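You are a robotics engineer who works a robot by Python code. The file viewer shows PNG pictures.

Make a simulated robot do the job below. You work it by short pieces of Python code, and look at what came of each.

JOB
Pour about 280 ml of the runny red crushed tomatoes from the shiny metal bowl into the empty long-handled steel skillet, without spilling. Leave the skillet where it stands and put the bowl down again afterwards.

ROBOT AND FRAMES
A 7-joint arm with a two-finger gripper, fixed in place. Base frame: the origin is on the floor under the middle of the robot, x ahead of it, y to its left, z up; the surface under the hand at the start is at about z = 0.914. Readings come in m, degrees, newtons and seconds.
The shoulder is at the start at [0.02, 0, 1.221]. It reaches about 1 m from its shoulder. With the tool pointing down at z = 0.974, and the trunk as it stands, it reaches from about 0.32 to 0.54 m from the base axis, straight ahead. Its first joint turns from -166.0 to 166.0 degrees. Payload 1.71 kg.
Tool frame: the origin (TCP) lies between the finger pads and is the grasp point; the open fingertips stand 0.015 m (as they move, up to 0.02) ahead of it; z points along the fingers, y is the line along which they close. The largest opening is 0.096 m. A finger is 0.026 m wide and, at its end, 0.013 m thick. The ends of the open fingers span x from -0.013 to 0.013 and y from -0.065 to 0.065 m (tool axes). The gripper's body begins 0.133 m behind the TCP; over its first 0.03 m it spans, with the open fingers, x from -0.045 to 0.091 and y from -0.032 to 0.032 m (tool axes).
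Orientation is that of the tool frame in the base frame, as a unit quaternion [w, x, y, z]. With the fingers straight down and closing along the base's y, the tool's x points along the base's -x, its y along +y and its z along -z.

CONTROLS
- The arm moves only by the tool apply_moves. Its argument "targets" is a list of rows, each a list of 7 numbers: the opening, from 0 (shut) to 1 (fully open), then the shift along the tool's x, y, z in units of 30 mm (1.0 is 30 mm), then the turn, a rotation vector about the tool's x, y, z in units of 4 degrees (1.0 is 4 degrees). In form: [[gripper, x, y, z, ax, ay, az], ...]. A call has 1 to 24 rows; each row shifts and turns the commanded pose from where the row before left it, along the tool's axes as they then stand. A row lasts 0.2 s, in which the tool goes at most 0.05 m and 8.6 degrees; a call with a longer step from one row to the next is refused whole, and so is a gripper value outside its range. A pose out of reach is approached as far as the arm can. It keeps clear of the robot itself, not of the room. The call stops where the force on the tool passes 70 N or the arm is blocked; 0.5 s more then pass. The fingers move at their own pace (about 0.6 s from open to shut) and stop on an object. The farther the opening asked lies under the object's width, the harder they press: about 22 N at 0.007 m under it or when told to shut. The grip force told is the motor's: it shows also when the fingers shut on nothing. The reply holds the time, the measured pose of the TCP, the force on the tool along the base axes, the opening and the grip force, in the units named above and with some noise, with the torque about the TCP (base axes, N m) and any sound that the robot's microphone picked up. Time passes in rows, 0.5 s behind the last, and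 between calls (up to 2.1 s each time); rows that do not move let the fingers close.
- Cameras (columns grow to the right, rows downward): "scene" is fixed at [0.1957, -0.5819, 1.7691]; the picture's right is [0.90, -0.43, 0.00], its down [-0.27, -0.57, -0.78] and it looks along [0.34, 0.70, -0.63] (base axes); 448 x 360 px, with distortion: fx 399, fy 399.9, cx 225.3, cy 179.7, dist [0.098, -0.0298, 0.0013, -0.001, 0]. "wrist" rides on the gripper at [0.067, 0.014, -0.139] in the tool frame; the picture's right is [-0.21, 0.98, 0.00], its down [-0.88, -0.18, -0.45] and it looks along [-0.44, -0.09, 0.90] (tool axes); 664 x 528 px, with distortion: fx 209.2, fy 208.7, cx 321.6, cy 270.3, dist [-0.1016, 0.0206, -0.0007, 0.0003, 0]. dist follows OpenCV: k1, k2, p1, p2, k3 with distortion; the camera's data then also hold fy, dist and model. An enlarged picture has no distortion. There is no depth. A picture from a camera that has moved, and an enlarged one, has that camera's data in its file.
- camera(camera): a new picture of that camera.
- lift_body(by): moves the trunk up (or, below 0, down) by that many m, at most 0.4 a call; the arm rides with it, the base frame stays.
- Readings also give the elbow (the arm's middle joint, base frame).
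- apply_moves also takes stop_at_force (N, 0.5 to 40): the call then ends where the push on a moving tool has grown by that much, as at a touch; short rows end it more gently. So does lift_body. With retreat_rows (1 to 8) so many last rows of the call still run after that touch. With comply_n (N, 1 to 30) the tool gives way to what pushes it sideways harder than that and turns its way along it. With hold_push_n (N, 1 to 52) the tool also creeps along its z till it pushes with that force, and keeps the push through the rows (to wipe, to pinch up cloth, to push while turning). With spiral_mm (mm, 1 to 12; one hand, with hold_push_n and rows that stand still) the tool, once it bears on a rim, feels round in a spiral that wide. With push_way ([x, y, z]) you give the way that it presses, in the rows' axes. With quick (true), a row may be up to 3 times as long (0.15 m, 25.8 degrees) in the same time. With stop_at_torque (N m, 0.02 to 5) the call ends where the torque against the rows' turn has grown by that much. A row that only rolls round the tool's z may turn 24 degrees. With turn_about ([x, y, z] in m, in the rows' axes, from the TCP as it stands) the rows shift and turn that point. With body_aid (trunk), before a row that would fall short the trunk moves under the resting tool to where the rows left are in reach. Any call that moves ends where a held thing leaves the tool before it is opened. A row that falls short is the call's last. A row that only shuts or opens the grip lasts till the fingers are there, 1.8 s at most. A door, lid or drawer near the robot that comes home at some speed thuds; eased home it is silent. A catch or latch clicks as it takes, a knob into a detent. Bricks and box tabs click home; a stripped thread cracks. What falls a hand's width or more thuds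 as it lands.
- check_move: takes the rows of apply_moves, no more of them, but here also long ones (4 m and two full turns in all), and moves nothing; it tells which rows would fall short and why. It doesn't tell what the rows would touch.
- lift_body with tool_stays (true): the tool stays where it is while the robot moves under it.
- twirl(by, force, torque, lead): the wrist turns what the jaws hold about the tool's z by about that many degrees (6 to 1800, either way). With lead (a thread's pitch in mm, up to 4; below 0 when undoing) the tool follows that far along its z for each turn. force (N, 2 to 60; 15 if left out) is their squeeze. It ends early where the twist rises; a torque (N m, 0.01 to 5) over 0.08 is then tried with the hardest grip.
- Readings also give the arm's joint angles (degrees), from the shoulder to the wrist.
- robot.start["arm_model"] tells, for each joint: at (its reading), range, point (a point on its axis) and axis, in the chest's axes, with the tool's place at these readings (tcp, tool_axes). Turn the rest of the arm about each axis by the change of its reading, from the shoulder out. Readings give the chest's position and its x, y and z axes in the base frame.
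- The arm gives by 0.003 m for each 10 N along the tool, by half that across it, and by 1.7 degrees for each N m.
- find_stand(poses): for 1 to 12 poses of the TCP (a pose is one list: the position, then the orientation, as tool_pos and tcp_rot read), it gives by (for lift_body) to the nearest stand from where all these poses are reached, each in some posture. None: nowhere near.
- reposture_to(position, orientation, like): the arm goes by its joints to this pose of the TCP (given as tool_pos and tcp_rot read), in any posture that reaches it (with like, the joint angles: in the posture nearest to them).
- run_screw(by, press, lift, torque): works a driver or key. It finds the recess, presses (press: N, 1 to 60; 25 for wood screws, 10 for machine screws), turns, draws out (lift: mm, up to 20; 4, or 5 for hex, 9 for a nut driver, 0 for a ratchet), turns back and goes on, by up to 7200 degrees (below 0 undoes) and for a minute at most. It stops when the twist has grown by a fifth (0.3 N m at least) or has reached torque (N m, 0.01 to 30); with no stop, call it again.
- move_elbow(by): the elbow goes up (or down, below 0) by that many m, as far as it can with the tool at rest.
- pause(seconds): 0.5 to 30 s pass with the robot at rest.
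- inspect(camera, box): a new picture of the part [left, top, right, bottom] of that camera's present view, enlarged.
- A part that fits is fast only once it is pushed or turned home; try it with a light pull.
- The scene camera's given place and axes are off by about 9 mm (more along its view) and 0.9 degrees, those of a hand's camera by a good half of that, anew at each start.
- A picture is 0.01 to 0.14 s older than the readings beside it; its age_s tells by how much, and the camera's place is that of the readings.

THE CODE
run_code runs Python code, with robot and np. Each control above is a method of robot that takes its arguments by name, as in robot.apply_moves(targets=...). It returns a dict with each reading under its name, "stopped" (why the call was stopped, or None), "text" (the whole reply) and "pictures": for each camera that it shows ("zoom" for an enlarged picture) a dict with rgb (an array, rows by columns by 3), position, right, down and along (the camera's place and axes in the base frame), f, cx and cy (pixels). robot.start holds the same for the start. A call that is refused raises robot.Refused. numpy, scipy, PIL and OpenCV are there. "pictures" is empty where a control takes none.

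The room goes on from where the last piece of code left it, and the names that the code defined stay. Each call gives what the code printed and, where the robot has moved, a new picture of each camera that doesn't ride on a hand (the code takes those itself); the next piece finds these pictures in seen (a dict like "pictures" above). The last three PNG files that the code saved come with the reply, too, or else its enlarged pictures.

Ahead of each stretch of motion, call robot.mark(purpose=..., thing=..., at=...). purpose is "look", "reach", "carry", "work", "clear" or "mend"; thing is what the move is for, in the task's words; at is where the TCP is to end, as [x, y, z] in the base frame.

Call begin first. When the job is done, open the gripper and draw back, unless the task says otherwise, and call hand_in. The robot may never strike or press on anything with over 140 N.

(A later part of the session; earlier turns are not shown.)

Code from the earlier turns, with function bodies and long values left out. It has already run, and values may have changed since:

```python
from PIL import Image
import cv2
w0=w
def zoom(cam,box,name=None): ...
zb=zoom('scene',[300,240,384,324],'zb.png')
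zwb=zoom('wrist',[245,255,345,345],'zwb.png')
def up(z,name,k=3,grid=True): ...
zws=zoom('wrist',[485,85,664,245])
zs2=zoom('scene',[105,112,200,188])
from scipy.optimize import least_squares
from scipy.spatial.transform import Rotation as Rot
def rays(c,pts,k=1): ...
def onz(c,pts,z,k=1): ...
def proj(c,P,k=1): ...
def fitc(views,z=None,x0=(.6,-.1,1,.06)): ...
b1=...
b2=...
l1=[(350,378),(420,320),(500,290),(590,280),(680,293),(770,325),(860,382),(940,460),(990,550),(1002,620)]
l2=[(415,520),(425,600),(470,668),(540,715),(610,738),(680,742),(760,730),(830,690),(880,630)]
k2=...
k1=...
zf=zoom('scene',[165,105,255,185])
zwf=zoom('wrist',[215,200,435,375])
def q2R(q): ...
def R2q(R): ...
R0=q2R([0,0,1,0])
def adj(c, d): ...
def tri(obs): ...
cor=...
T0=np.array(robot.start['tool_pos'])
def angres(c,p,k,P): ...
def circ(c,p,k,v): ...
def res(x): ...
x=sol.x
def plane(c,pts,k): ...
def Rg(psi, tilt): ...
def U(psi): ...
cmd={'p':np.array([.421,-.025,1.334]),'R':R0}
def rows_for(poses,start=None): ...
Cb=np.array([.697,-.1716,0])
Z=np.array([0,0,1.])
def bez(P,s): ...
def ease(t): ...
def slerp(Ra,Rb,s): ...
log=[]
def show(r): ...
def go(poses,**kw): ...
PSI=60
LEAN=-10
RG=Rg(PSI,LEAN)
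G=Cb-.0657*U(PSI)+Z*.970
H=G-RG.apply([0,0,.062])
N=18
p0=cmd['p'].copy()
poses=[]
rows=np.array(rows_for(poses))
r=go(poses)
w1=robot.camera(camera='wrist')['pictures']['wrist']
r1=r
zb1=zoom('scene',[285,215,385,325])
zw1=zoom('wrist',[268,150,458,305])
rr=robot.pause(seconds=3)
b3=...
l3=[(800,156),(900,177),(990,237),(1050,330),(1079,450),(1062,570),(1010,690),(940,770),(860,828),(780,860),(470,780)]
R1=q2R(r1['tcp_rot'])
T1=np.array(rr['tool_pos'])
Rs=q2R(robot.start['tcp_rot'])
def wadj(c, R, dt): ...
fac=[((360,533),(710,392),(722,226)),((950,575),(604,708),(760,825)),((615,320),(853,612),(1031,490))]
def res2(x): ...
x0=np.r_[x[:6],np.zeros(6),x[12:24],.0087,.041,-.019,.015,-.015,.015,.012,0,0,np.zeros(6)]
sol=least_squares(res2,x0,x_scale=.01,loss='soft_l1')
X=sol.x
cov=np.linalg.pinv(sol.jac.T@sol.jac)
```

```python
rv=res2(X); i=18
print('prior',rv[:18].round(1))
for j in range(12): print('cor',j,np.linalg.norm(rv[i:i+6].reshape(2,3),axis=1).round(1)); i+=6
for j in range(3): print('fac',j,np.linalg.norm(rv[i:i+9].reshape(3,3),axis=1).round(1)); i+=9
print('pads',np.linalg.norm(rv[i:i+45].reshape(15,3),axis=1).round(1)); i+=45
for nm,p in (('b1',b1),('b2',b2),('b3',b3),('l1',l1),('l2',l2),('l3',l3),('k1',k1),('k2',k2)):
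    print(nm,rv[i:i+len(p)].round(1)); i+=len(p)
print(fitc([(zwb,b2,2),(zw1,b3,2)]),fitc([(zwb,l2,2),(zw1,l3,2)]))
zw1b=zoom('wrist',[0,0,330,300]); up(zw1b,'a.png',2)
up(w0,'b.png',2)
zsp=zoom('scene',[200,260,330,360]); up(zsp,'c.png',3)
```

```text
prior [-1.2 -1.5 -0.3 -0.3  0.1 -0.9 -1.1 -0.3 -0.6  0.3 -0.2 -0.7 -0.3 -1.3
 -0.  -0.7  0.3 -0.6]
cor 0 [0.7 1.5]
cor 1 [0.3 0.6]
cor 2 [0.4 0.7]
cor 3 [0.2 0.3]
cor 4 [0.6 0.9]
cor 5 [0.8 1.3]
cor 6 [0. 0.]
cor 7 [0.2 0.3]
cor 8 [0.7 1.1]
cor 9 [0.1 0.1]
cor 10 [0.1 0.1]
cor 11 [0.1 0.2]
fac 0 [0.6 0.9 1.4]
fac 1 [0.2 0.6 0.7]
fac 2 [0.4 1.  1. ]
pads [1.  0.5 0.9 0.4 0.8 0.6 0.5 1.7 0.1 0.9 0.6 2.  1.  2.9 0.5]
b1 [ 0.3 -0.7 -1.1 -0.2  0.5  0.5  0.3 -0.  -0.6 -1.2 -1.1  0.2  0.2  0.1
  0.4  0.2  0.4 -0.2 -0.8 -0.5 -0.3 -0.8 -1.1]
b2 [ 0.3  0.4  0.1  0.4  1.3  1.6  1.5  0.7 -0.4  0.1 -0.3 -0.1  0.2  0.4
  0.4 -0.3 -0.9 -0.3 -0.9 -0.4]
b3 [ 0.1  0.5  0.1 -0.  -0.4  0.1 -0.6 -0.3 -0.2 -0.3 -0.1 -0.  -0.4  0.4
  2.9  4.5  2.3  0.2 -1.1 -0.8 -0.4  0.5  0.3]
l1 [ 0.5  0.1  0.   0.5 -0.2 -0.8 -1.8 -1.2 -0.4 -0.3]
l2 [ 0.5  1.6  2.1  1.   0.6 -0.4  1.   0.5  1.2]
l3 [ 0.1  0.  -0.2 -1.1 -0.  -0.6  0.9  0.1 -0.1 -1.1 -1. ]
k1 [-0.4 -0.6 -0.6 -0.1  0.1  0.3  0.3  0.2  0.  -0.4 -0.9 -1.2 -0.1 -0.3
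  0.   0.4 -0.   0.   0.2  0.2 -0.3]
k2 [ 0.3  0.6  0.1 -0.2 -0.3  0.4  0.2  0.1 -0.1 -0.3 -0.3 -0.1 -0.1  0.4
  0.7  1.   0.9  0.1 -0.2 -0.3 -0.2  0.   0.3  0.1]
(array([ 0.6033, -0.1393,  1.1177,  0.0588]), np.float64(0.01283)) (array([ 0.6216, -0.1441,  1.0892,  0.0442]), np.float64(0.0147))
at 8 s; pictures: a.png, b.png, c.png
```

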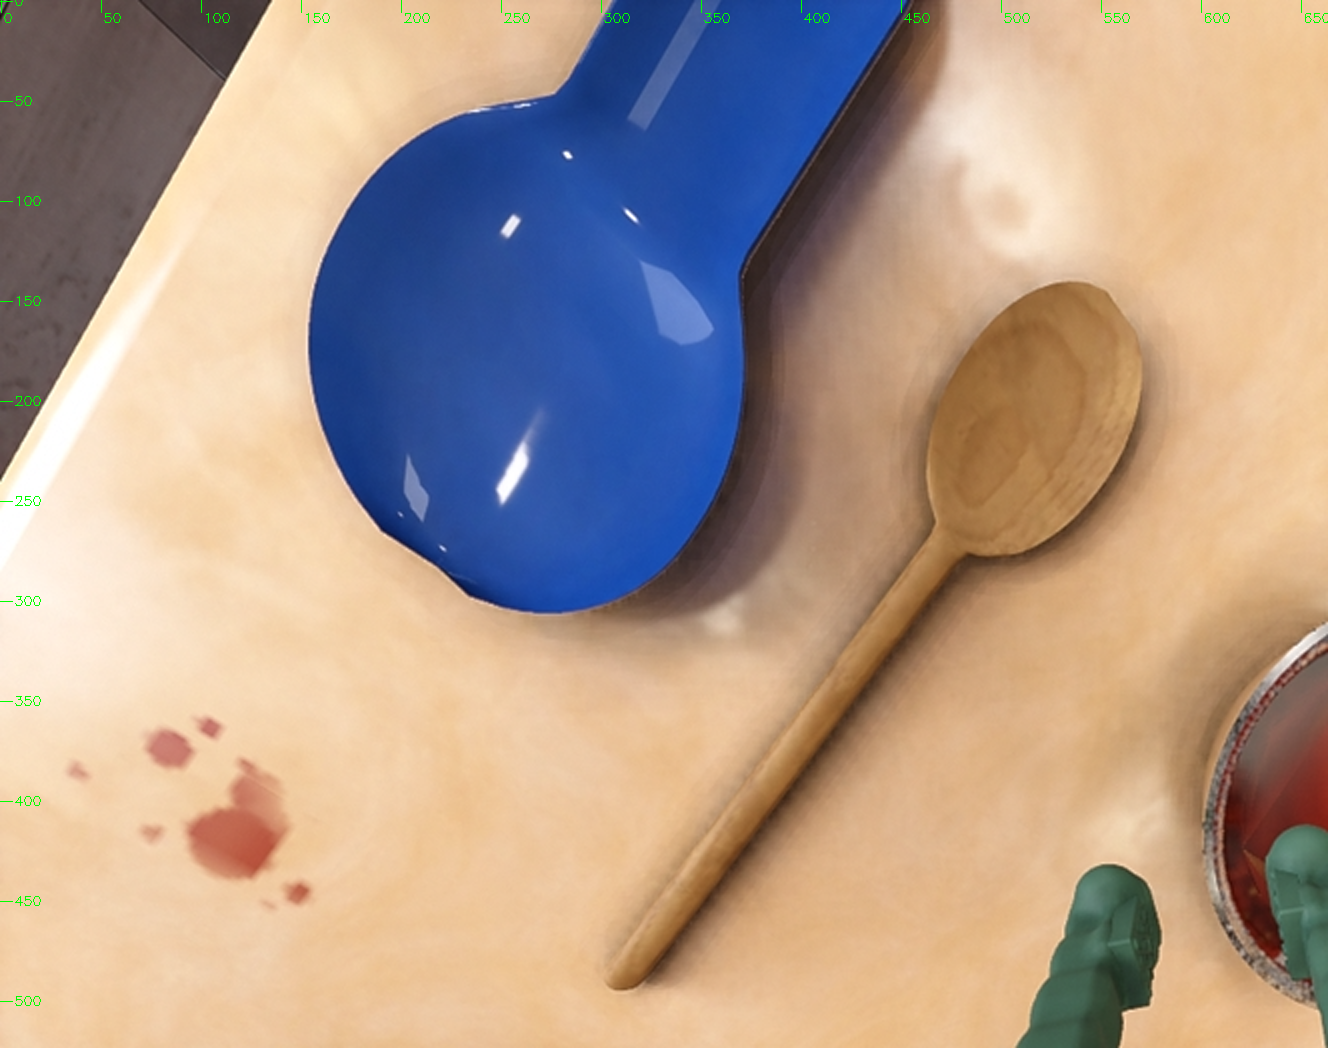

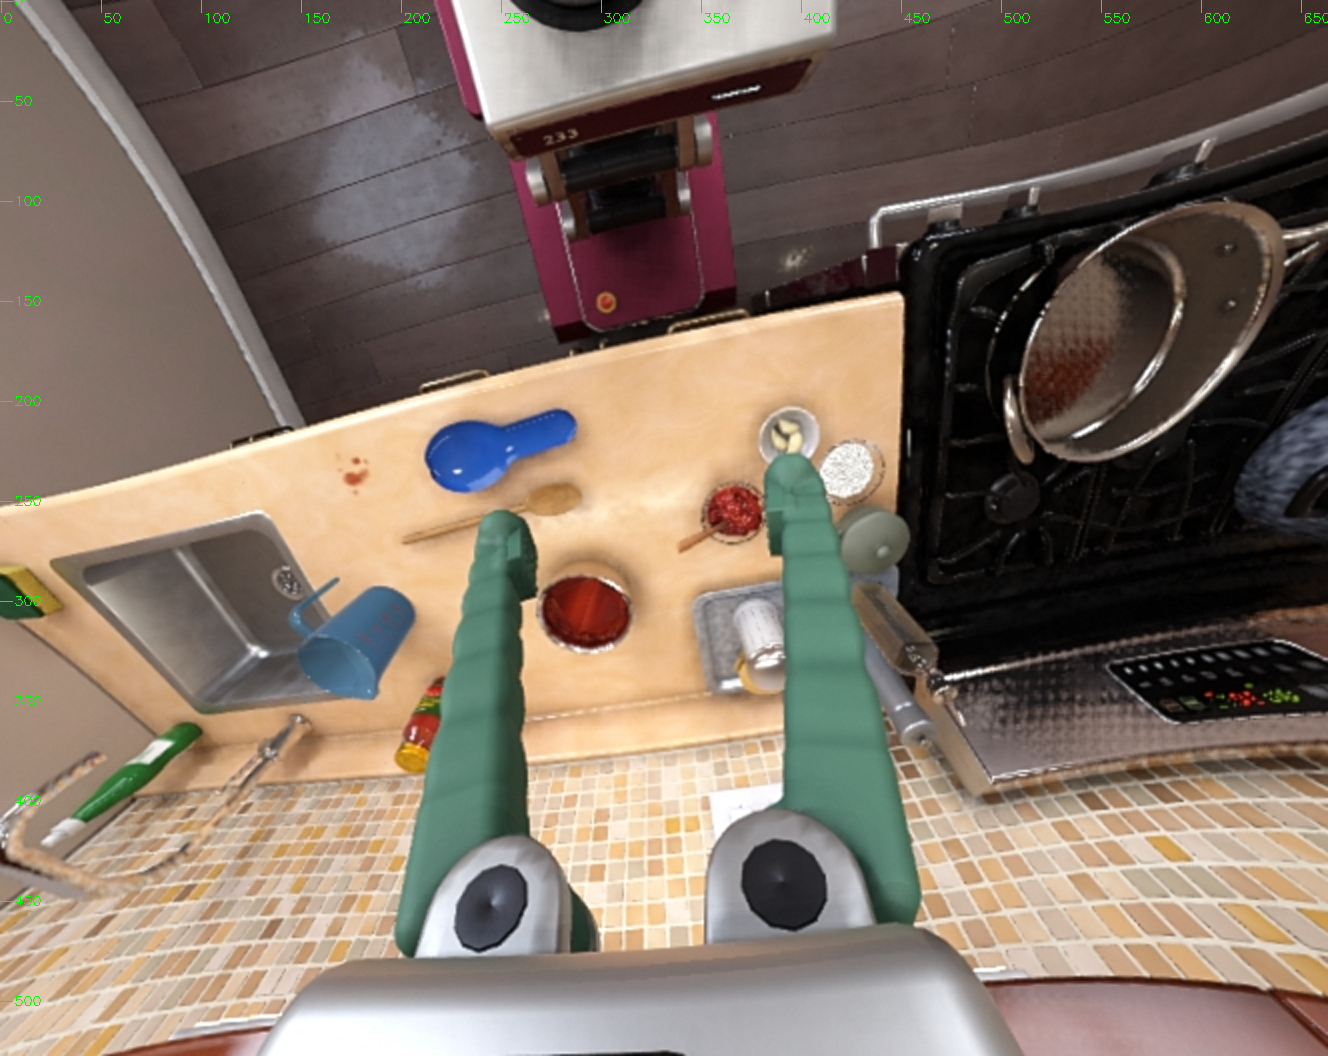

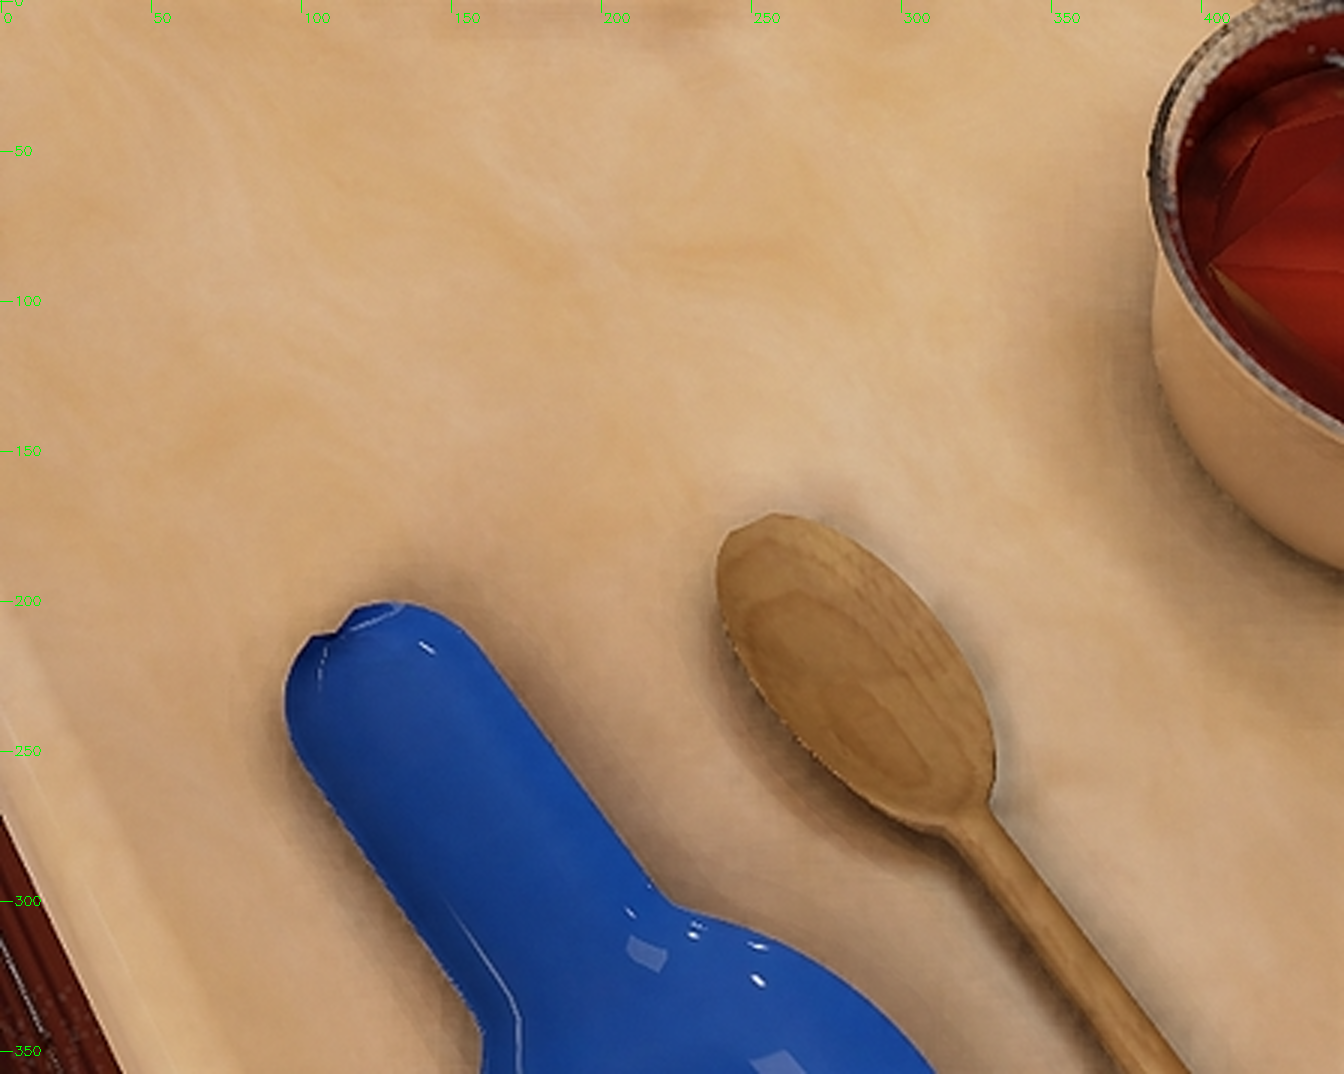

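```python
from scipy.ndimage import map_coordinates, gaussian_filter
def edge_refine(c,cadj,v,k,angs,w=3.0,n=None):
    im=cv2.cvtColor(c['rgb'],cv2.COLOR_RGB2LAB).astype(float); im=np.stack([gaussian_filter(im[...,i],.7) for i in range(3)],-1)*[.35,1,1.5]
    out=[]
    for a in angs:
        n=U(a) 
        P=np.array([v[0],v[1],v[2]])+v[3]*n; t=np.cross(Z,n)
        p=proj(cadj,P)[0]; tp=proj(cadj,P+.0005*t)[0]-p; tp/=np.linalg.norm(tp); nn=np.array([tp[1],-tp[0]])
        if nn@(proj(cadj,P+.001*n)[0]-p)<0: nn=-nn
        s=np.arange(-w,w+.01,.1); prof=0
        for o in (-3,-1.5,0,1.5,3):
            q=p+o*tp+s[:,None]*nn; prof=prof+np.stack([map_coordinates(im[...,i],[q[:,1],q[:,0]],order=1) for i in range(3)],1)
        g=np.linalg.norm(np.gradient(prof,axis=0),axis=1); j=g.argmax()
        if 2<j<len(s)-3: out.append(tuple((p+s[j]*nn+.5)*k-.5))
    return out
ds,dt=X[:6],X[6:12]
b1r=edge_refine(zb,adj(zb,ds),X[12:16],3,range(0,360,12))
b2r=edge_refine(zwb,wadj(zwb,Rs,dt),X[12:16],2,range(0,360,12))
b3r=edge_refine(zw1,adj(wadj(zw1,R1,dt),X[33:39]),X[12:16],2,[a for a in range(0,360,8) if not 300<a<335],w=4)
def draw(c,pts,k,name):
    im=cv2.resize(c['rgb'],None,fx=k,fy=k,interpolation=cv2.INTER_CUBIC)
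    for p in pts: cv2.circle(im,(int(round(p[0])),int(round(p[1]))),2,(0,255,255),-1)
    Image.fromarray(im).save(name)
draw(zw1,b3r,2,'a.png')
b1,b2,b3=b1r,b2r,b3r
extra=[[('1',zw1b,(208,727),2),('0',w0,(358,461),2)],[('1',zw1b,(169,748),2),('0',w0,(347,466),2)],[('1',zw1b,(297,893),2),('0',w0,(350,491),2)],[('1',zw1b,(235,843),2),('0',w0,(352,480),2)],
[('1',zw1b,(937,525),2),('s',zsp,(945,830),3),('0',zwf,(303,312),2)],[('1',zw1b,(968,553),2),('s',zsp,(990,803),3),('0',zwf,(304,333),2)],
[('1',zw1b,(556,93),2),('s',zsp,(482,1030),3),('0',zwf,(238,84),2)],[('1',zw1b,(742,273),2),('s',zsp,(672,905),3),('0',zwf,(274,184),2)],
[('1',zw1b,(1113,300),2),('s',zsp,(752,520),3),('0',zwf,(466,290),2)]]
def res3(x):
    ds,dt=x[:6],x[6:12]; r=[res2(x)]
    F={'s':lambda c:adj(c,ds),'0':lambda c:wadj(c,Rs,dt),'1':lambda c:adj(wadj(c,R1,dt),x[33:39])}
    Ps=[]
    for j,e in enumerate(extra):
        o=[(F[t](c),p,k) for t,c,p,k in e]; P=tri(o); Ps.append(P)
        for c,p,k in o: r.append(angres(c,p,k,P)/(.002 if j<4 else .001))
    res3.Ps=np.array(Ps)
    return np.concatenate(r)
sol=least_squares(res3,X,x_scale=.01,loss='soft_l1'); X=sol.x; res3(X)
print('cost',sol.cost); print(X[:3].round(4),np.degrees(X[3:6]).round(2),X[6:9].round(4),np.degrees(X[9:12]).round(2))
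print(X[12:24].reshape(3,4).round(4)); print(X[24:31].round(4),X[33:].round(4)); print(res3.Ps.round(4))
cov=np.linalg.pinv(sol.jac.T@sol.jac); print(np.sqrt(np.diag(cov))[6:24].round(4))
```

```text
cost 129.38461164915003
[-0.01   -0.0121 -0.0055] [-0.06 -0.11 -0.51] [-0.0022 -0.0007 -0.0007] [ 0.04 -0.2  -0.11]
[[ 0.7052 -0.173   0.974   0.0725]
 [ 0.7049 -0.1732  0.9512  0.064 ]
 [ 0.4633  0.5286  1.0072  0.1283]]
[ 0.0084  0.0412 -0.0182  0.0166 -0.0131  0.0179  0.0124] [ 0.0001 -0.0001  0.0001 -0.0044  0.0001 -0.0018]
[[ 0.4206 -0.447   0.9023]
 [ 0.4218 -0.4563  0.9122]
 [ 0.4606 -0.4873  0.9003]
 [ 0.4448 -0.4718  0.9073]
 [ 0.5359 -0.2241  0.9156]
 [ 0.5468 -0.2244  0.9189]
 [ 0.422  -0.219   0.9162]
 [ 0.4696 -0.2154  0.9223]
 [ 0.5363 -0.1412  0.9225]]
[0.0007 0.0003 0.0028 0.0015 0.0015 0.0019 0.0008 0.0007 0.0027 0.0002
 0.0009 0.0008 0.0029 0.0004 0.0021 0.0059 0.0053 0.0012]
at 8 s; pictures: a.png
```

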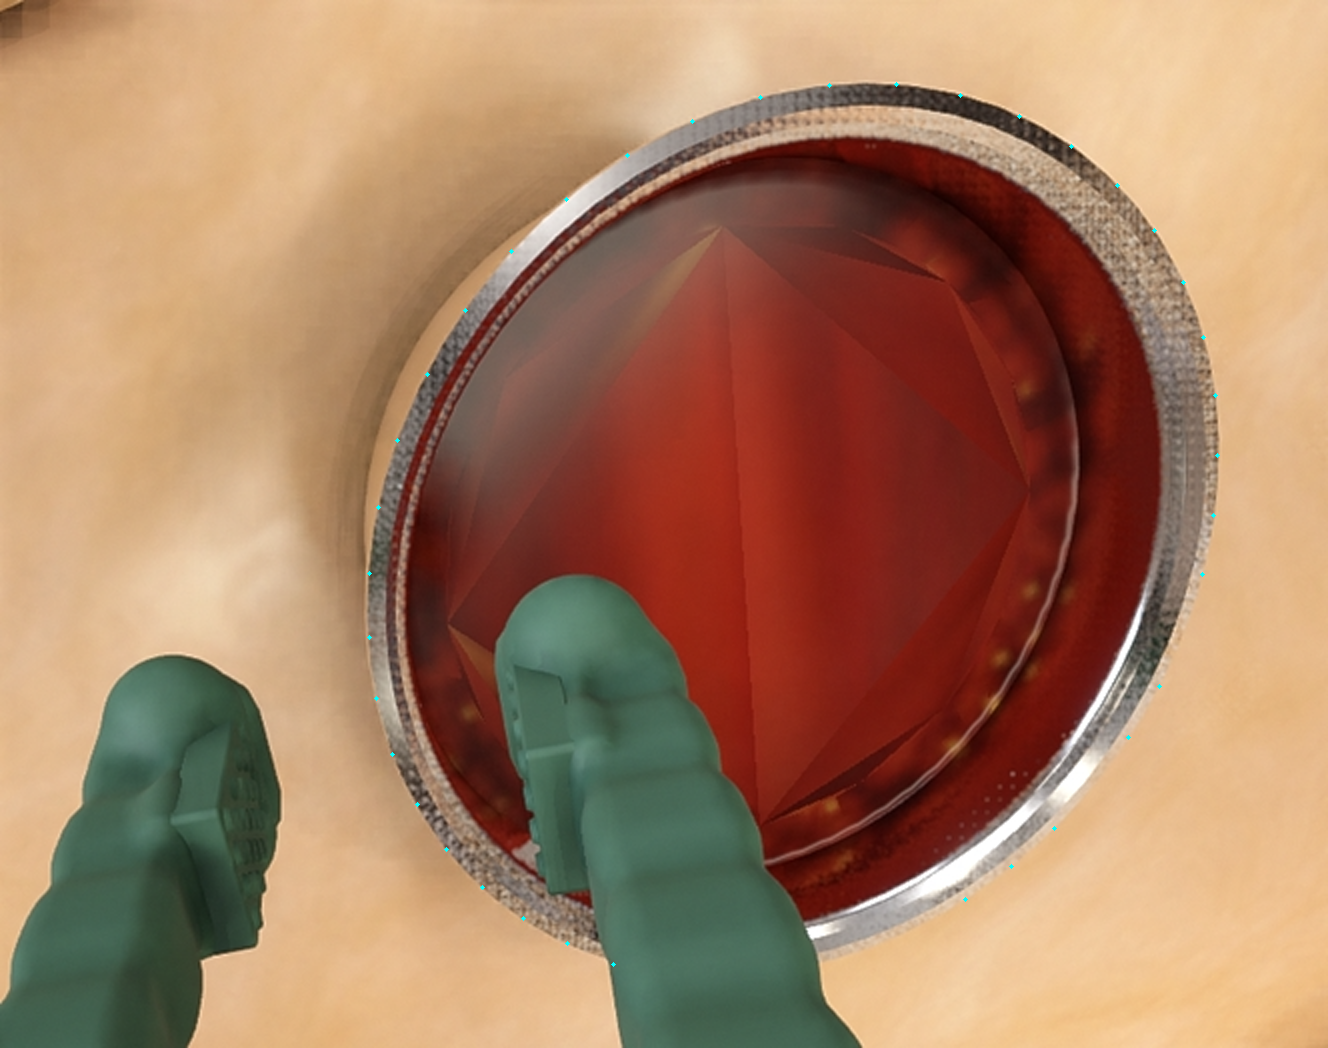

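```python
def report(X):
    rv=res3(X); i=18
    print('prior',rv[:18].round(1))
    print('cor',np.linalg.norm(rv[i:i+72].reshape(24,3),axis=1).round(1)); i+=72
    print('fac',np.linalg.norm(rv[i:i+27].reshape(9,3),axis=1).round(1)); i+=27
    print('pads',np.linalg.norm(rv[i:i+45].reshape(15,3),axis=1).round(1)); i+=45
    for nm,p in (('b1',b1),('b2',b2),('b3',b3),('l1',l1),('l2',l2),('l3',l3),('k1',k1),('k2',k2)):
        print(nm,rv[i:i+len(p)].round(1)); i+=len(p)
    i+=4
    print('extra',np.linalg.norm(rv[i:].reshape(-1,3),axis=1).round(1))
report(X)
c=w0['rgb'][220:255,160:195]; Image.fromarray(cv2.resize(c,None,fx=24,fy=24,interpolation=cv2.INTER_CUBIC)).save('a.png')
for c in (zw1,zw1b,w1,zwf,zwb): print({k:v for k,v in c.items() if k!='rgb'})
print(R1.inv().apply(zw1['position']-T1),Rs.inv().apply(zwb['position']-T0),R1.inv().apply(zw1['along']),Rs.inv().apply(zwb['along']))
```

```text
prior [-1.4 -1.7 -0.8 -0.1 -0.2 -0.9 -0.7 -0.2 -0.2  0.1 -0.7 -0.4  0.3 -0.4
  0.3 -3.2  0.1 -1.3]
cor [0.6 1.2 0.2 0.4 0.5 0.8 0.3 0.5 0.5 0.8 0.7 1.1 0.  0.1 0.1 0.1 0.6 0.9
 0.2 0.3 0.1 0.2 0.1 0.2]
fac [0.5 0.8 1.9 0.2 0.6 0.8 0.3 1.  1.3]
pads [1.  0.5 0.5 0.7 0.7 0.2 0.8 1.6 0.2 0.9 0.4 1.9 1.  2.7 0.3]
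b1 [-1.8 -1.7 -1.2  0.8  1.1 -1.9  1.   0.7  0.6  0.3  0.1  0.1 -0.1 -0.1
 -0.3 -0.4 -0.2 -0.1  0.1 -0.3 -0.1  0.1  0.1  1.1  0.6  0.8 -1.3  1.1]
b2 [-1.3 -1.7  0.5  0.9  0.5 -0.9 -0.1 -0.3 -0.   0.2  0.1  0.1 -0.2  0.1
  0.1  0.1  0.   0.3  0.3  0.6  0.5  0.6 -2.3 -1.9 -1.7 -1.4 -1.5]
b3 [ 0.8  0.8  0.4  0.6  0.1 -0.  -0.4  0.  -0.2 -0.1 -0.1 -0.1 -0.1 -0.2
 -0.1 -0.  -0.1 -0.  -0.   0.1  0.2  0.2 -0.1 -0.3 -0.2 -0.2 -0.3 -0.5
  0.  -0.1 -0.2  0.   0.1  0.   0.1  1.7  0.8]
l1 [ 0.2 -0.  -0.   0.6  0.  -0.5 -1.6 -1.  -0.2 -0.1]
l2 [ 0.3  1.3  1.8  0.8  0.5 -0.3  1.2  0.7  1.4]
l3 [ 0.3  0.1 -0.2 -1.2 -0.1 -0.7  0.9  0.1 -0.2 -1.1 -1.3]
k1 [-0.5 -0.7 -0.7 -0.2  0.1  0.3  0.3  0.3  0.1 -0.3 -0.9 -1.2 -0.2 -0.4
  0.1  0.4  0.1  0.1  0.3  0.2 -0.3]
k2 [ 0.3  0.6  0.1 -0.2 -0.2  0.4  0.2  0.1 -0.1 -0.3 -0.3 -0.2 -0.2  0.4
  0.7  1.   1.   0.2 -0.2 -0.3 -0.3 -0.1  0.2  0.1]
extra [ 5.5  3.   9.   5.   2.8  1.5  0.6  0.3  2.6  0.4  1.1 10.3  0.3  4.1
  6.3  0.8  3.6  3.1  1.1  1.9  7.8  1.3  5.3]
{'position': array([ 0.5934, -0.2113,  1.1701]), 'right': array([0.6569, 0.7353, 0.1667]), 'down': array([ 0.635 , -0.6588,  0.4033]), 'along': array([ 0.4064, -0.1591, -0.8997]), 'f': 658.3, 'cx': 188.6, 'cy': 408.4, 'age_s': 0.043}
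{'position': array([ 0.5935, -0.2115,  1.1701]), 'right': array([0.6569, 0.7353, 0.1663]), 'down': array([ 0.6353, -0.6588,  0.4028]), 'along': array([ 0.4058, -0.159 , -0.9   ]), 'f': 319.9, 'cx': 604.0, 'cy': 471.0, 'age_s': 0.03}
{'position': array([ 0.5934, -0.2113,  1.1701]), 'right': array([0.6569, 0.7353, 0.1667]), 'down': array([ 0.635 , -0.6588,  0.4033]), 'along': array([ 0.4064, -0.1591, -0.8997]), 'f': 209.2, 'cx': 321.6, 'cy': 270.3, 'fy': 208.7, 'dist': array([-0.1016,  0.0206, -0.0007,  0.0003,  0.    ]), 'model': 'radial', 'age_s': 0.043}
{'position': array([ 0.3531, -0.0117,  1.4738]), 'right': array([2.066e-01, 9.784e-01, 7.000e-04]), 'down': array([ 0.8768, -0.1855,  0.4435]), 'along': array([ 0.4341, -0.0911, -0.8962]), 'f': 593.7, 'cx': 321.3, 'cy': 207.9, 'age_s': 0.037}
{'position': array([ 0.3531, -0.0117,  1.4738]), 'right': array([2.066e-01, 9.784e-01, 7.000e-04]), 'down': array([ 0.8768, -0.1855,  0.4435]), 'along': array([ 0.4341, -0.0911, -0.8962]), 'f': 1183.3, 'cx': 487.7, 'cy': 87.8, 'age_s': 0.037}
[ 0.06896355  0.01413764 -0.13801683] [ 0.06817966  0.0134     -0.13976392] [-0.43581424 -0.09178307  0.89530759] [-0.43589153 -0.0911      0.89533001]
at 8 s; pictures: a.png
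```

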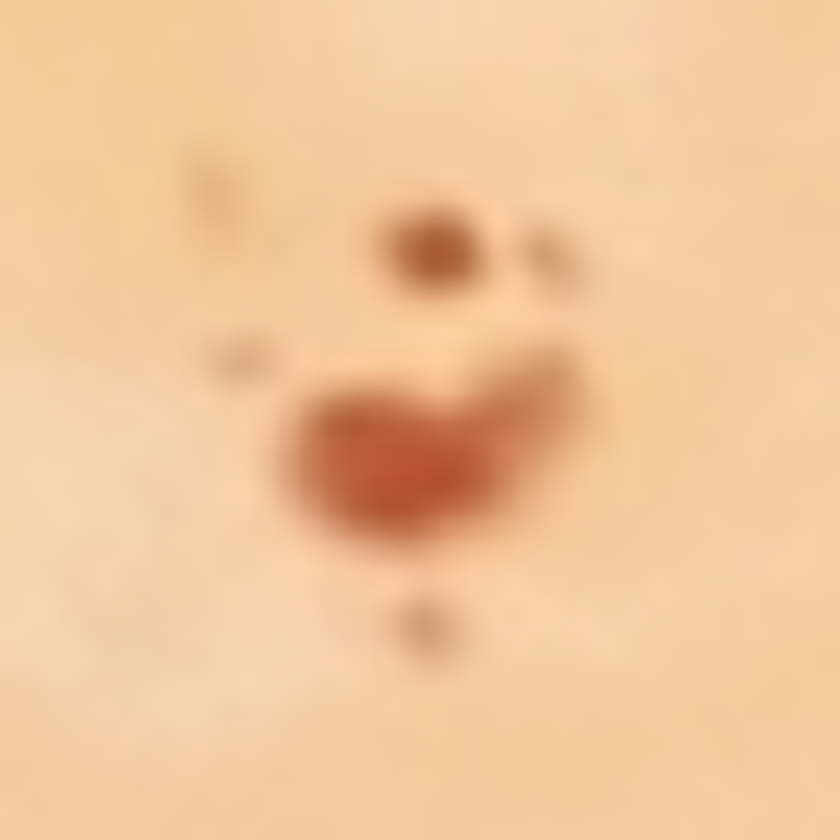

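```python
st=[((208,727),(548,258)),((169,748),(435,252)),((297,893),(425,630)),((235,843),(395,465)),((78,771),(213,195)),((151,833),(242,360))]
ex_old=extra
extra=[[('1',zw1b,a,2),('0',w0,(b[0]+160*24,b[1]+220*24),24)] for a,b in st]+[ex_old[6],ex_old[7]]
def res3(x):
    ds,dt=x[:6],x[6:12]; r=[res2(x)]
    r[0][12:15]*=.3
    F={'s':lambda c:adj(c,ds),'0':lambda c:wadj(c,Rs,dt),'1':lambda c:adj(wadj(c,R1,dt),x[33:39])}
    Ps=[]
    for j,e in enumerate(extra):
        o=[(F[t](c),p,k) for t,c,p,k in e]; P=tri(o); Ps.append(P)
        for c,p,k in o: r.append(angres(c,p,k,P)/.002)
    res3.Ps=np.array(Ps)
    r.append(np.array([(res3.Ps[:6,2].mean()-.914)/zsig,0,0]))
    return np.concatenate(r)
for zsig in (1,.001):
    sol=least_squares(res3,X,x_scale=.01,loss='soft_l1'); X=sol.x; res3(X)
    print('cost',sol.cost); print(X[:3].round(4),np.degrees(X[3:6]).round(2),X[6:9].round(4),np.degrees(X[9:12]).round(2))
    print(X[12:24].reshape(3,4).round(4)); print(X[24:31].round(4),X[33:].round(4)); print(res3.Ps[:,2].round(4))
report(X)
```

```text
cost 52.955507871731406
[-0.0099 -0.0115 -0.0055] [-0.1  -0.17 -0.47] [-0.0019 -0.0005 -0.0011] [ 0.11 -0.26 -0.13]
[[ 0.7052 -0.1732  0.9753  0.0724]
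 [ 0.7049 -0.1735  0.9527  0.0639]
 [ 0.4632  0.5276  1.0076  0.1281]]
[ 0.0084  0.0413 -0.0185  0.0165 -0.0147  0.0178  0.0107] [ 0.0004 -0.0011  0.0005 -0.0004 -0.0001 -0.0009]
[0.9052 0.9056 0.9059 0.9045 0.9056 0.9048 0.9173 0.9234]
cost 55.065757604192754
[-0.0107 -0.0103  0.0012] [-0.18 -0.16 -0.56] [-0.0018 -0.0001 -0.0076] [ 0.23 -0.24 -0.03]
[[ 0.7044 -0.1744  0.9823  0.0724]
 [ 0.704  -0.1747  0.9596  0.0639]
 [ 0.4637  0.5259  1.0137  0.1277]]
[ 0.0084  0.0414 -0.0246  0.0165 -0.0214  0.0178  0.004 ] [ 0.0003 -0.0011  0.0012 -0.0004 -0.0001 -0.0013]
[0.9134 0.9138 0.9142 0.9128 0.9139 0.9131 0.9248 0.9308]
prior [-1.5 -1.5  0.2 -0.3 -0.3 -1.  -0.6 -0.  -2.5  0.8 -0.8 -0.1  0.3 -1.1
  1.2 -0.3 -0.1 -0.9]
cor [0.6 1.1 0.2 0.4 0.5 0.8 0.3 0.5 0.4 0.6 0.6 1.  0.2 0.3 0.1 0.1 0.4 0.7
 0.3 0.5 0.1 0.2 0.1 0.2]
fac [0.6 0.8 2.1 0.2 0.7 1.2 0.3 1.  1.3]
pads [0.8 0.5 0.4 0.7 0.8 0.1 0.6 1.3 0.2 1.1 0.2 1.7 0.9 2.9 0.2]
b1 [-1.7 -1.7 -1.2  0.7  1.  -2.1  0.8  0.6  0.5  0.2  0.1  0.1 -0.1 -0.1
 -0.3 -0.4 -0.2 -0.2 -0.  -0.4 -0.3 -0.1 -0.   1.   0.5  0.7 -1.3  1.1]
b2 [-1.  -1.5  0.6  1.   0.5 -0.8  0.1 -0.1  0.1  0.4  0.3  0.2 -0.1  0.1
  0.1  0.1  0.   0.3  0.4  0.7  0.8  0.9 -1.9 -1.5 -1.3 -1.  -1.2]
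b3 [ 0.7  0.7  0.3  0.6  0.1 -0.  -0.4  0.  -0.2 -0.1 -0.1 -0.1 -0.1 -0.2
 -0.1 -0.1 -0.1 -0.1 -0.1  0.1  0.1  0.1 -0.2 -0.3 -0.2 -0.2 -0.3 -0.4
  0.1 -0.  -0.2  0.1  0.2  0.   0.1  1.7  0.7]
l1 [ 0.1 -0.2 -0.1  0.5 -0.  -0.6 -1.6 -1.  -0.2 -0.2]
l2 [ 0.3  1.5  2.1  1.2  0.8 -0.1  1.3  0.8  1.5]
l3 [ 0.3  0.2 -0.1 -1.1 -0.1 -0.7  0.8 -0.1 -0.4 -1.4 -1.5]
k1 [-0.5 -0.7 -0.7 -0.2  0.   0.3  0.3  0.3  0.2 -0.2 -0.8 -1.1 -0.2 -0.4
 -0.   0.4  0.   0.1  0.3  0.3 -0.2]
k2 [ 0.2  0.5  0.  -0.2 -0.2  0.5  0.3  0.2 -0.1 -0.3 -0.3 -0.2 -0.2  0.3
  0.6  0.9  0.9  0.2 -0.1 -0.2 -0.2 -0.   0.2  0. ]
extra [0.6 0.3 0.5 0.3 0.4 0.2 0.1 0.1 0.7 0.4 0.2 0.1 3.1 0.5 1.8 1.5 0.6 1.
 0.5]
at 8 s; pictures: none, as the robot has not moved
```

```python
zsig=1; X=least_squares(res3,X,x_scale=.01,loss='soft_l1').x
ds,dt=X[:6].copy(),X[6:12].copy()
Cb=np.array([X[12],X[13],0]); ZR=X[14]; RR=X[15]
LEAN=-8; RG2=Rg(PSI,LEAN)
Gm=Cb-.0657*U(PSI)+Z*(ZR-.018); G=cmd['p']+(Gm-T1)
print(Gm,G)
p0=cmd['p'].copy(); Ra=cmd['R']; N=9
poses=[(.32,bez([p0,G-RG2.apply([0,0,.05]),G-RG2.apply([0,0,.03]),G],ease(i/N)),slerp(Ra,RG2,ease(i/N))) for i in range(1,N+1)]
robot.mark(purpose='reach',thing='shiny metal bowl',at=G.round(3).tolist())
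r2=go(poses)
zw2=zoom('wrist',[268,170,498,355]); up(zw2,'a.png',2)
zb2=zoom('scene',[295,235,385,325]); up(zb2,'b.png')
```

```text
[ 0.67239614 -0.23014009  0.95730154] [ 0.67356305 -0.23126175  0.95695962]
t 10.2 stop None pos [0.6724, -0.2308, 0.9553] dp [-1.2  0.5 -1.7] dR [ 0.3  -0.07  0.01] F [-0.5, 0.7, 0.6] T [-0.02, -0.03, 0.0] w 0.0309 g 0.0
at 10 s; pictures: scene, a.png, b.png
```

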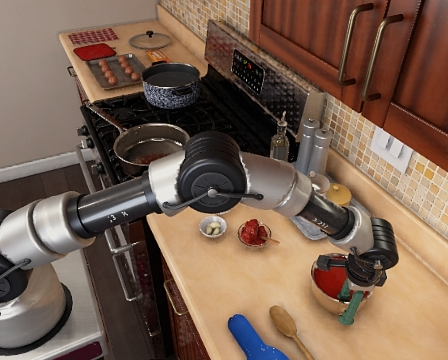

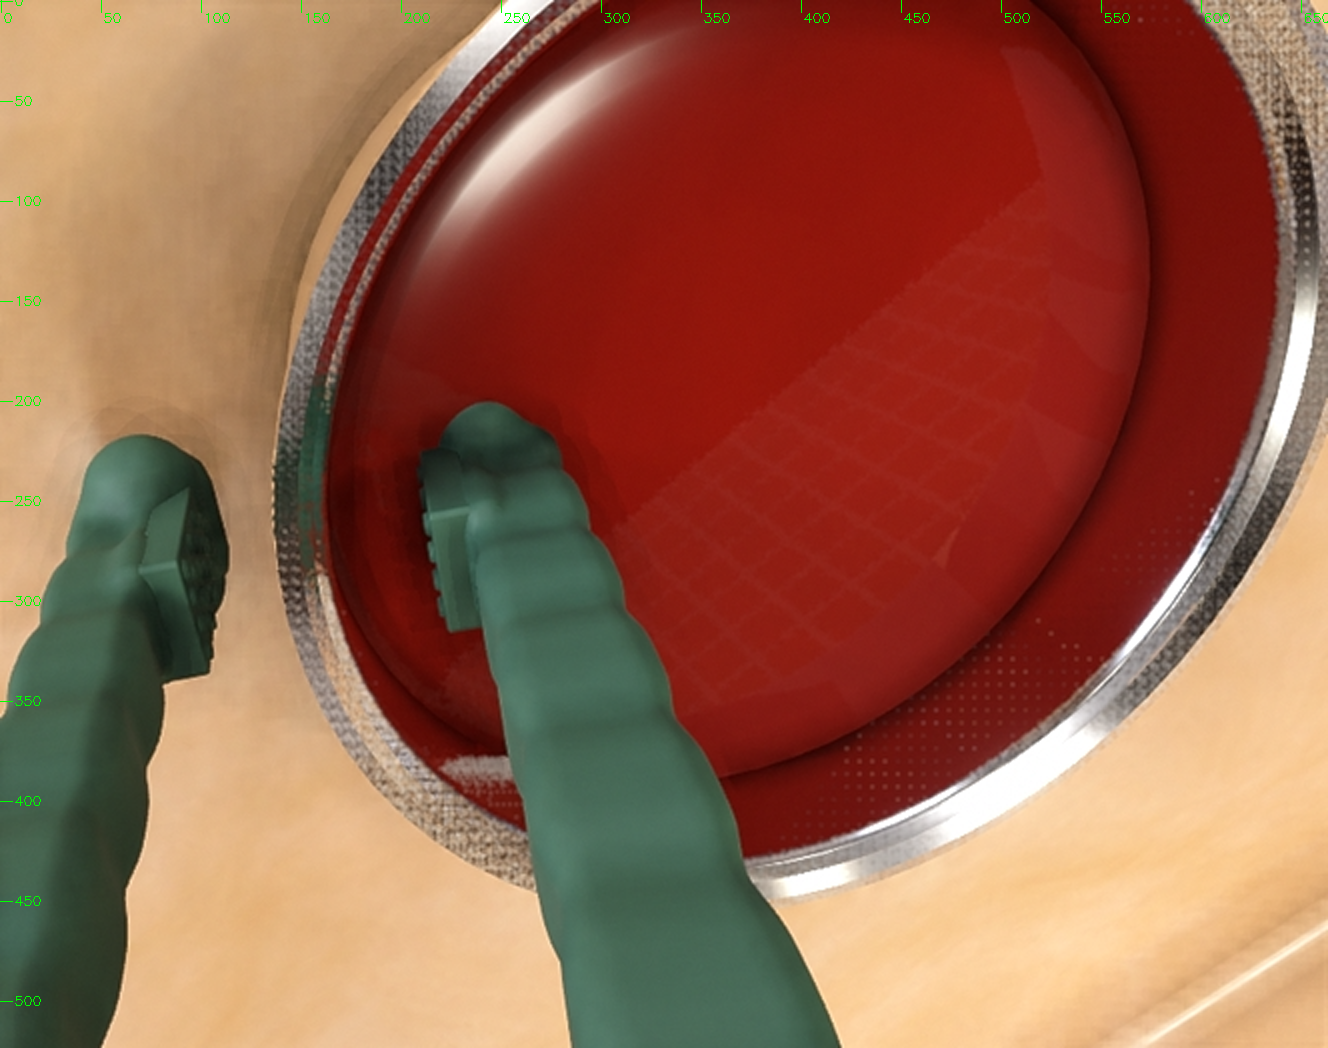

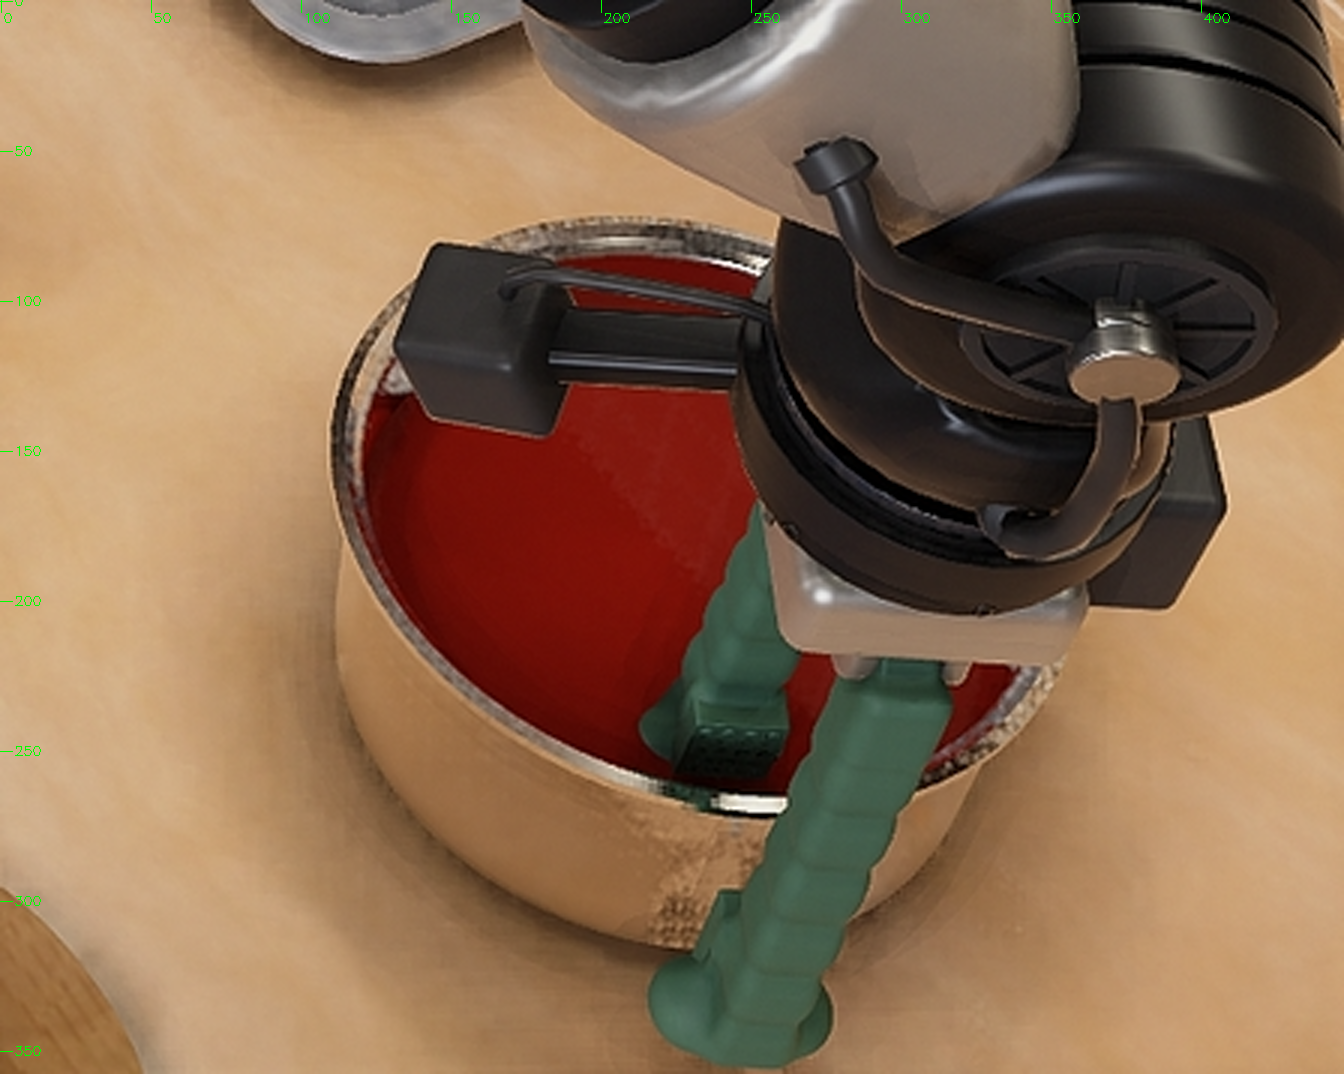

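```python
CAMP=np.array([.0686,.0138,-.1385])   # camera place in the tool frame as the pictures' data give it
def toolcam(c):
    # camera of a wrist picture expressed in the tool frame, with the fitted mounting correction
    o=dict(c); o['position']=R1.inv().apply(zw1['position']-T1)
    for k in('right','down','along'): o[k]=R1.inv().apply(zw1[k])
    o=adj(o,dt); return adj(o,np.r_[R1.inv().apply(X[33:36]),R1.inv().apply(X[36:39])])
def circle3(c,n,r,angs):
    n=n/np.linalg.norm(n); e1=np.array([0,1.,0])-n*n[1]; e1/=np.linalg.norm(e1); e2=np.cross(n,e1)
    a=np.radians(np.array(angs,float)); return c+r*(np.cos(a)[:,None]*e1+np.sin(a)[:,None]*e2)
def nrm(v): return Rot.from_rotvec([v[3],v[4],0]).apply([0,0,-1.])
def fit_rim(z,v,w=(8,4,3),name=None):
    c=toolcam(z); im=cv2.cvtColor(z['rgb'],cv2.COLOR_RGB2LAB).astype(float); im=np.stack([gaussian_filter(im[...,i],.7) for i in range(3)],-1)*[.35,1,1.5]
    H_,W_=im.shape[:2]; angs=np.arange(0,360,4.)
    green=cv2.dilate(((z['rgb'][...,1].astype(int)-z['rgb'][...,0])>8).astype(np.uint8),np.ones((15,15)))
    for ww in w:
        P=proj(c,circle3(v[:3],nrm(v),RR,angs)); P2=proj(c,circle3(v[:3],nrm(v),RR,angs+.5)); P3=proj(c,circle3(v[:3],nrm(v),RR+.001,angs)); pts=[]
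        for p,p2,p3 in zip(P,P2,P3):
            if not(10<p[0]<W_-10 and 10<p[1]<H_-10) or green[int(p[1]),int(p[0])]: continue
            tp=(p2-p)/np.linalg.norm(p2-p); nn=np.array([tp[1],-tp[0]]); nn*=np.sign(nn@(p3-p))
            s=np.arange(-ww,ww+.01,.1); prof=0
            for o in(-3,-1.5,0,1.5,3):
                q=p+o*tp+s[:,None]*nn; prof=prof+np.stack([map_coordinates(im[...,i],[q[:,1],q[:,0]],order=1) for i in range(3)],1)
            g=np.linalg.norm(np.gradient(prof,axis=0),axis=1); j=(g*np.linspace(.8,1.2,len(s))).argmax()
            if 2<j<len(s)-3: pts.append(p+s[j]*nn)
        d=rays(c,pts)
        def rs(v):
            n=nrm(v); t=((v[:3]-c['position'])@n)/(d@n); return (np.linalg.norm(c['position']+d*t[:,None]-v[:3],axis=1)-RR)/.0002
        so=least_squares(rs,v,x_scale=.01,loss='cauchy'); v=so.x
    if name:
        o=cv2.resize(z['rgb'],None,fx=2,fy=2,interpolation=cv2.INTER_CUBIC)
        for p in proj(c,circle3(v[:3],nrm(v),RR,angs),2): cv2.circle(o,(int(round(p[0])),int(round(p[1]))),2,(0,255,255),-1)
        Image.fromarray(o).save(name)
    print('rim centre',v[:3].round(4),'tilt',np.degrees(v[3:]).round(2),'n',len(pts),'med',np.median(abs(so.fun)).round(2),'near rim',circle3(v[:3],nrm(v),RR,[180])[0].round(4))
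    return v
R2=q2R(r2['tcp_rot']); T2=np.array(r2['tool_pos'])
n=R2.inv().apply(Z); v0=np.r_[R2.inv().apply(Cb+Z*ZR-T2),np.arcsin(n[1]),-np.arcsin(n[0])]
print(v0.round(4),np.degrees(v0[3:]),nrm(v0),n)
BOX=[285,120,525,350]
zw2=zoom('wrist',BOX); v2=fit_rim(zw2,v0,name='a.png')
```

```text
[ 0.0004  0.0685 -0.0102  0.1447 -0.0015] [ 8.29266875 -0.08326369] [ 0.00144816  0.14422953 -0.9895432 ] [ 0.00145323  0.14422959 -0.98954318]
rim centre [ 0.0007  0.0679 -0.0092] tilt [8.65 0.32] n 77 med 0.59 near rim [ 0.0006 -0.0037 -0.0201]
at 10 s; pictures: a.png
```

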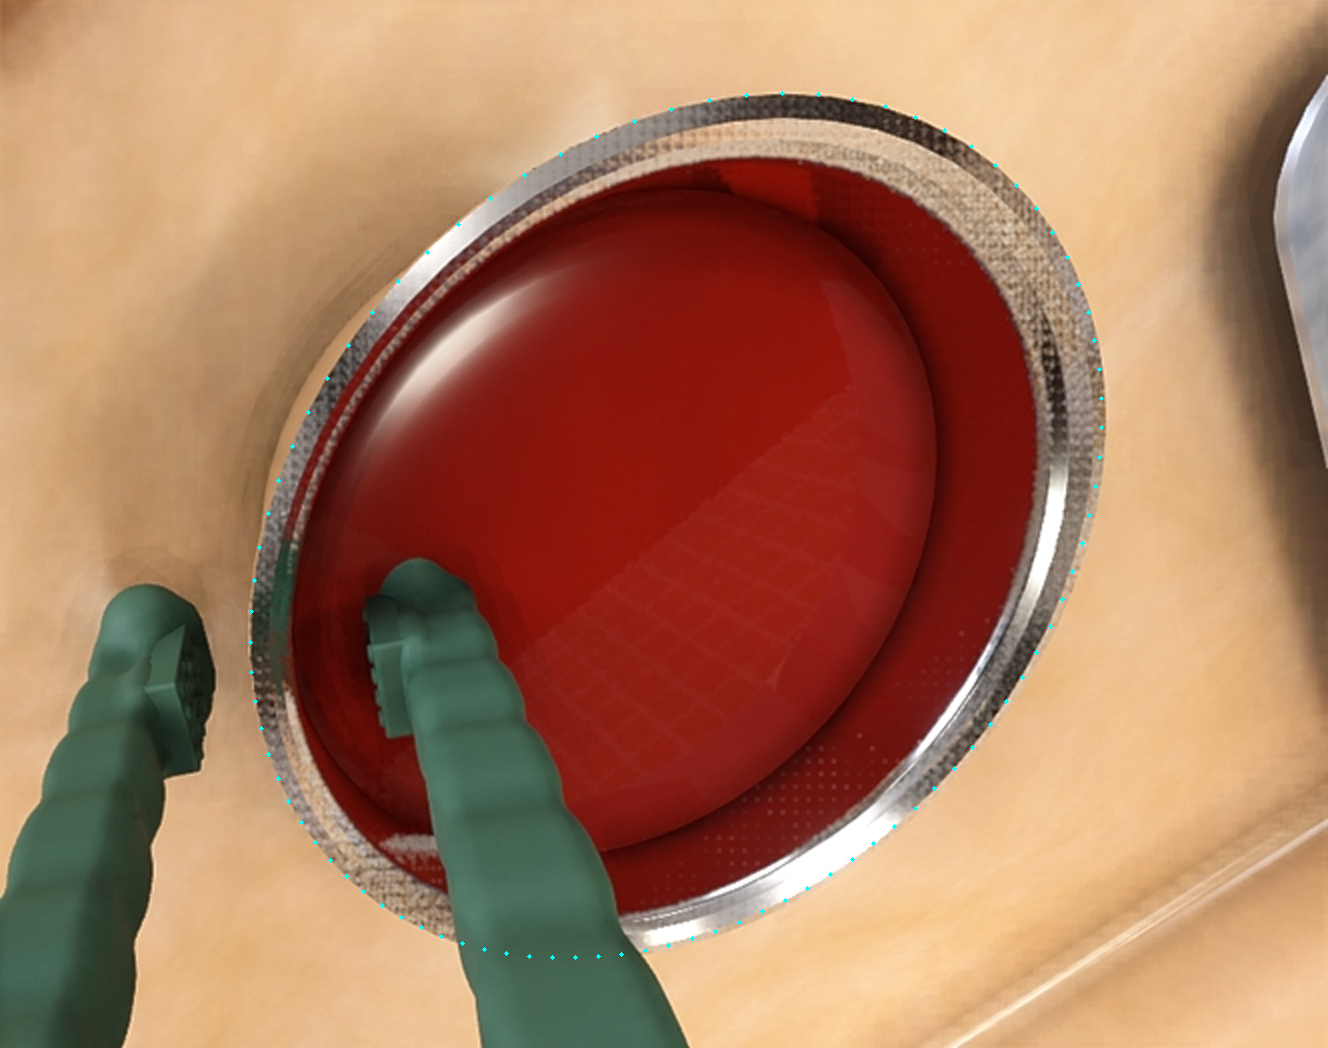

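```python
r3=go([(g,cmd['p'],cmd['R']) for g in (.22,.14,.09,.045,0,0,0)]); print(r3['text'])
zw3=zoom('wrist',BOX); v3=fit_rim(zw3,v2,name='a.png')
zb3=zoom('scene',[295,235,385,325]); up(zb3,'b.png')
```

```text
t 12.6 stop None pos [0.6714, -0.2308, 0.9566] dp [-2.2  0.5 -0.4] dR [-0.14  0.05 -0.11] F [1.6, -0.1, -0.2] T [0.0, 0.0, -0.12] w 0.0039 g 20.4
time: 12.6
tool_pos: [0.6714, -0.2308, 0.9566]
tcp_rot: [0.018, 0.259, 0.963, 0.066]
force: [1.6, -0.1, -0.2]
mean force: [0.55, 0.13, -0.12]
torque: [0.0, 0.0, -0.12]
width: 0.0039
grip_force: 20.4
joint angles: [20.2, 60.7, -6.0, 64.7, 16.7, 54.0, -2.7]
elbow: [0.3663, -0.1278, 1.3856]
joints allow a turn about the tool's z of: [190.0, -200.0]
trunk travel left (down, up): [-0.3, 0.086]
chest position: [0.0213, 0.0012, 1.2205]
chest axes: [[0.9999, -0.0001, -0.0169], [0.0001, 1.0, 0.0], [0.0169, 0.0, 0.9999]]
rim centre [ 0.0025  0.0671 -0.0093] tilt [8.16 0.52] n 70 med 0.71 near rim [ 0.0024 -0.0047 -0.0196]
at 13 s; pictures: scene, a.png, b.png
```

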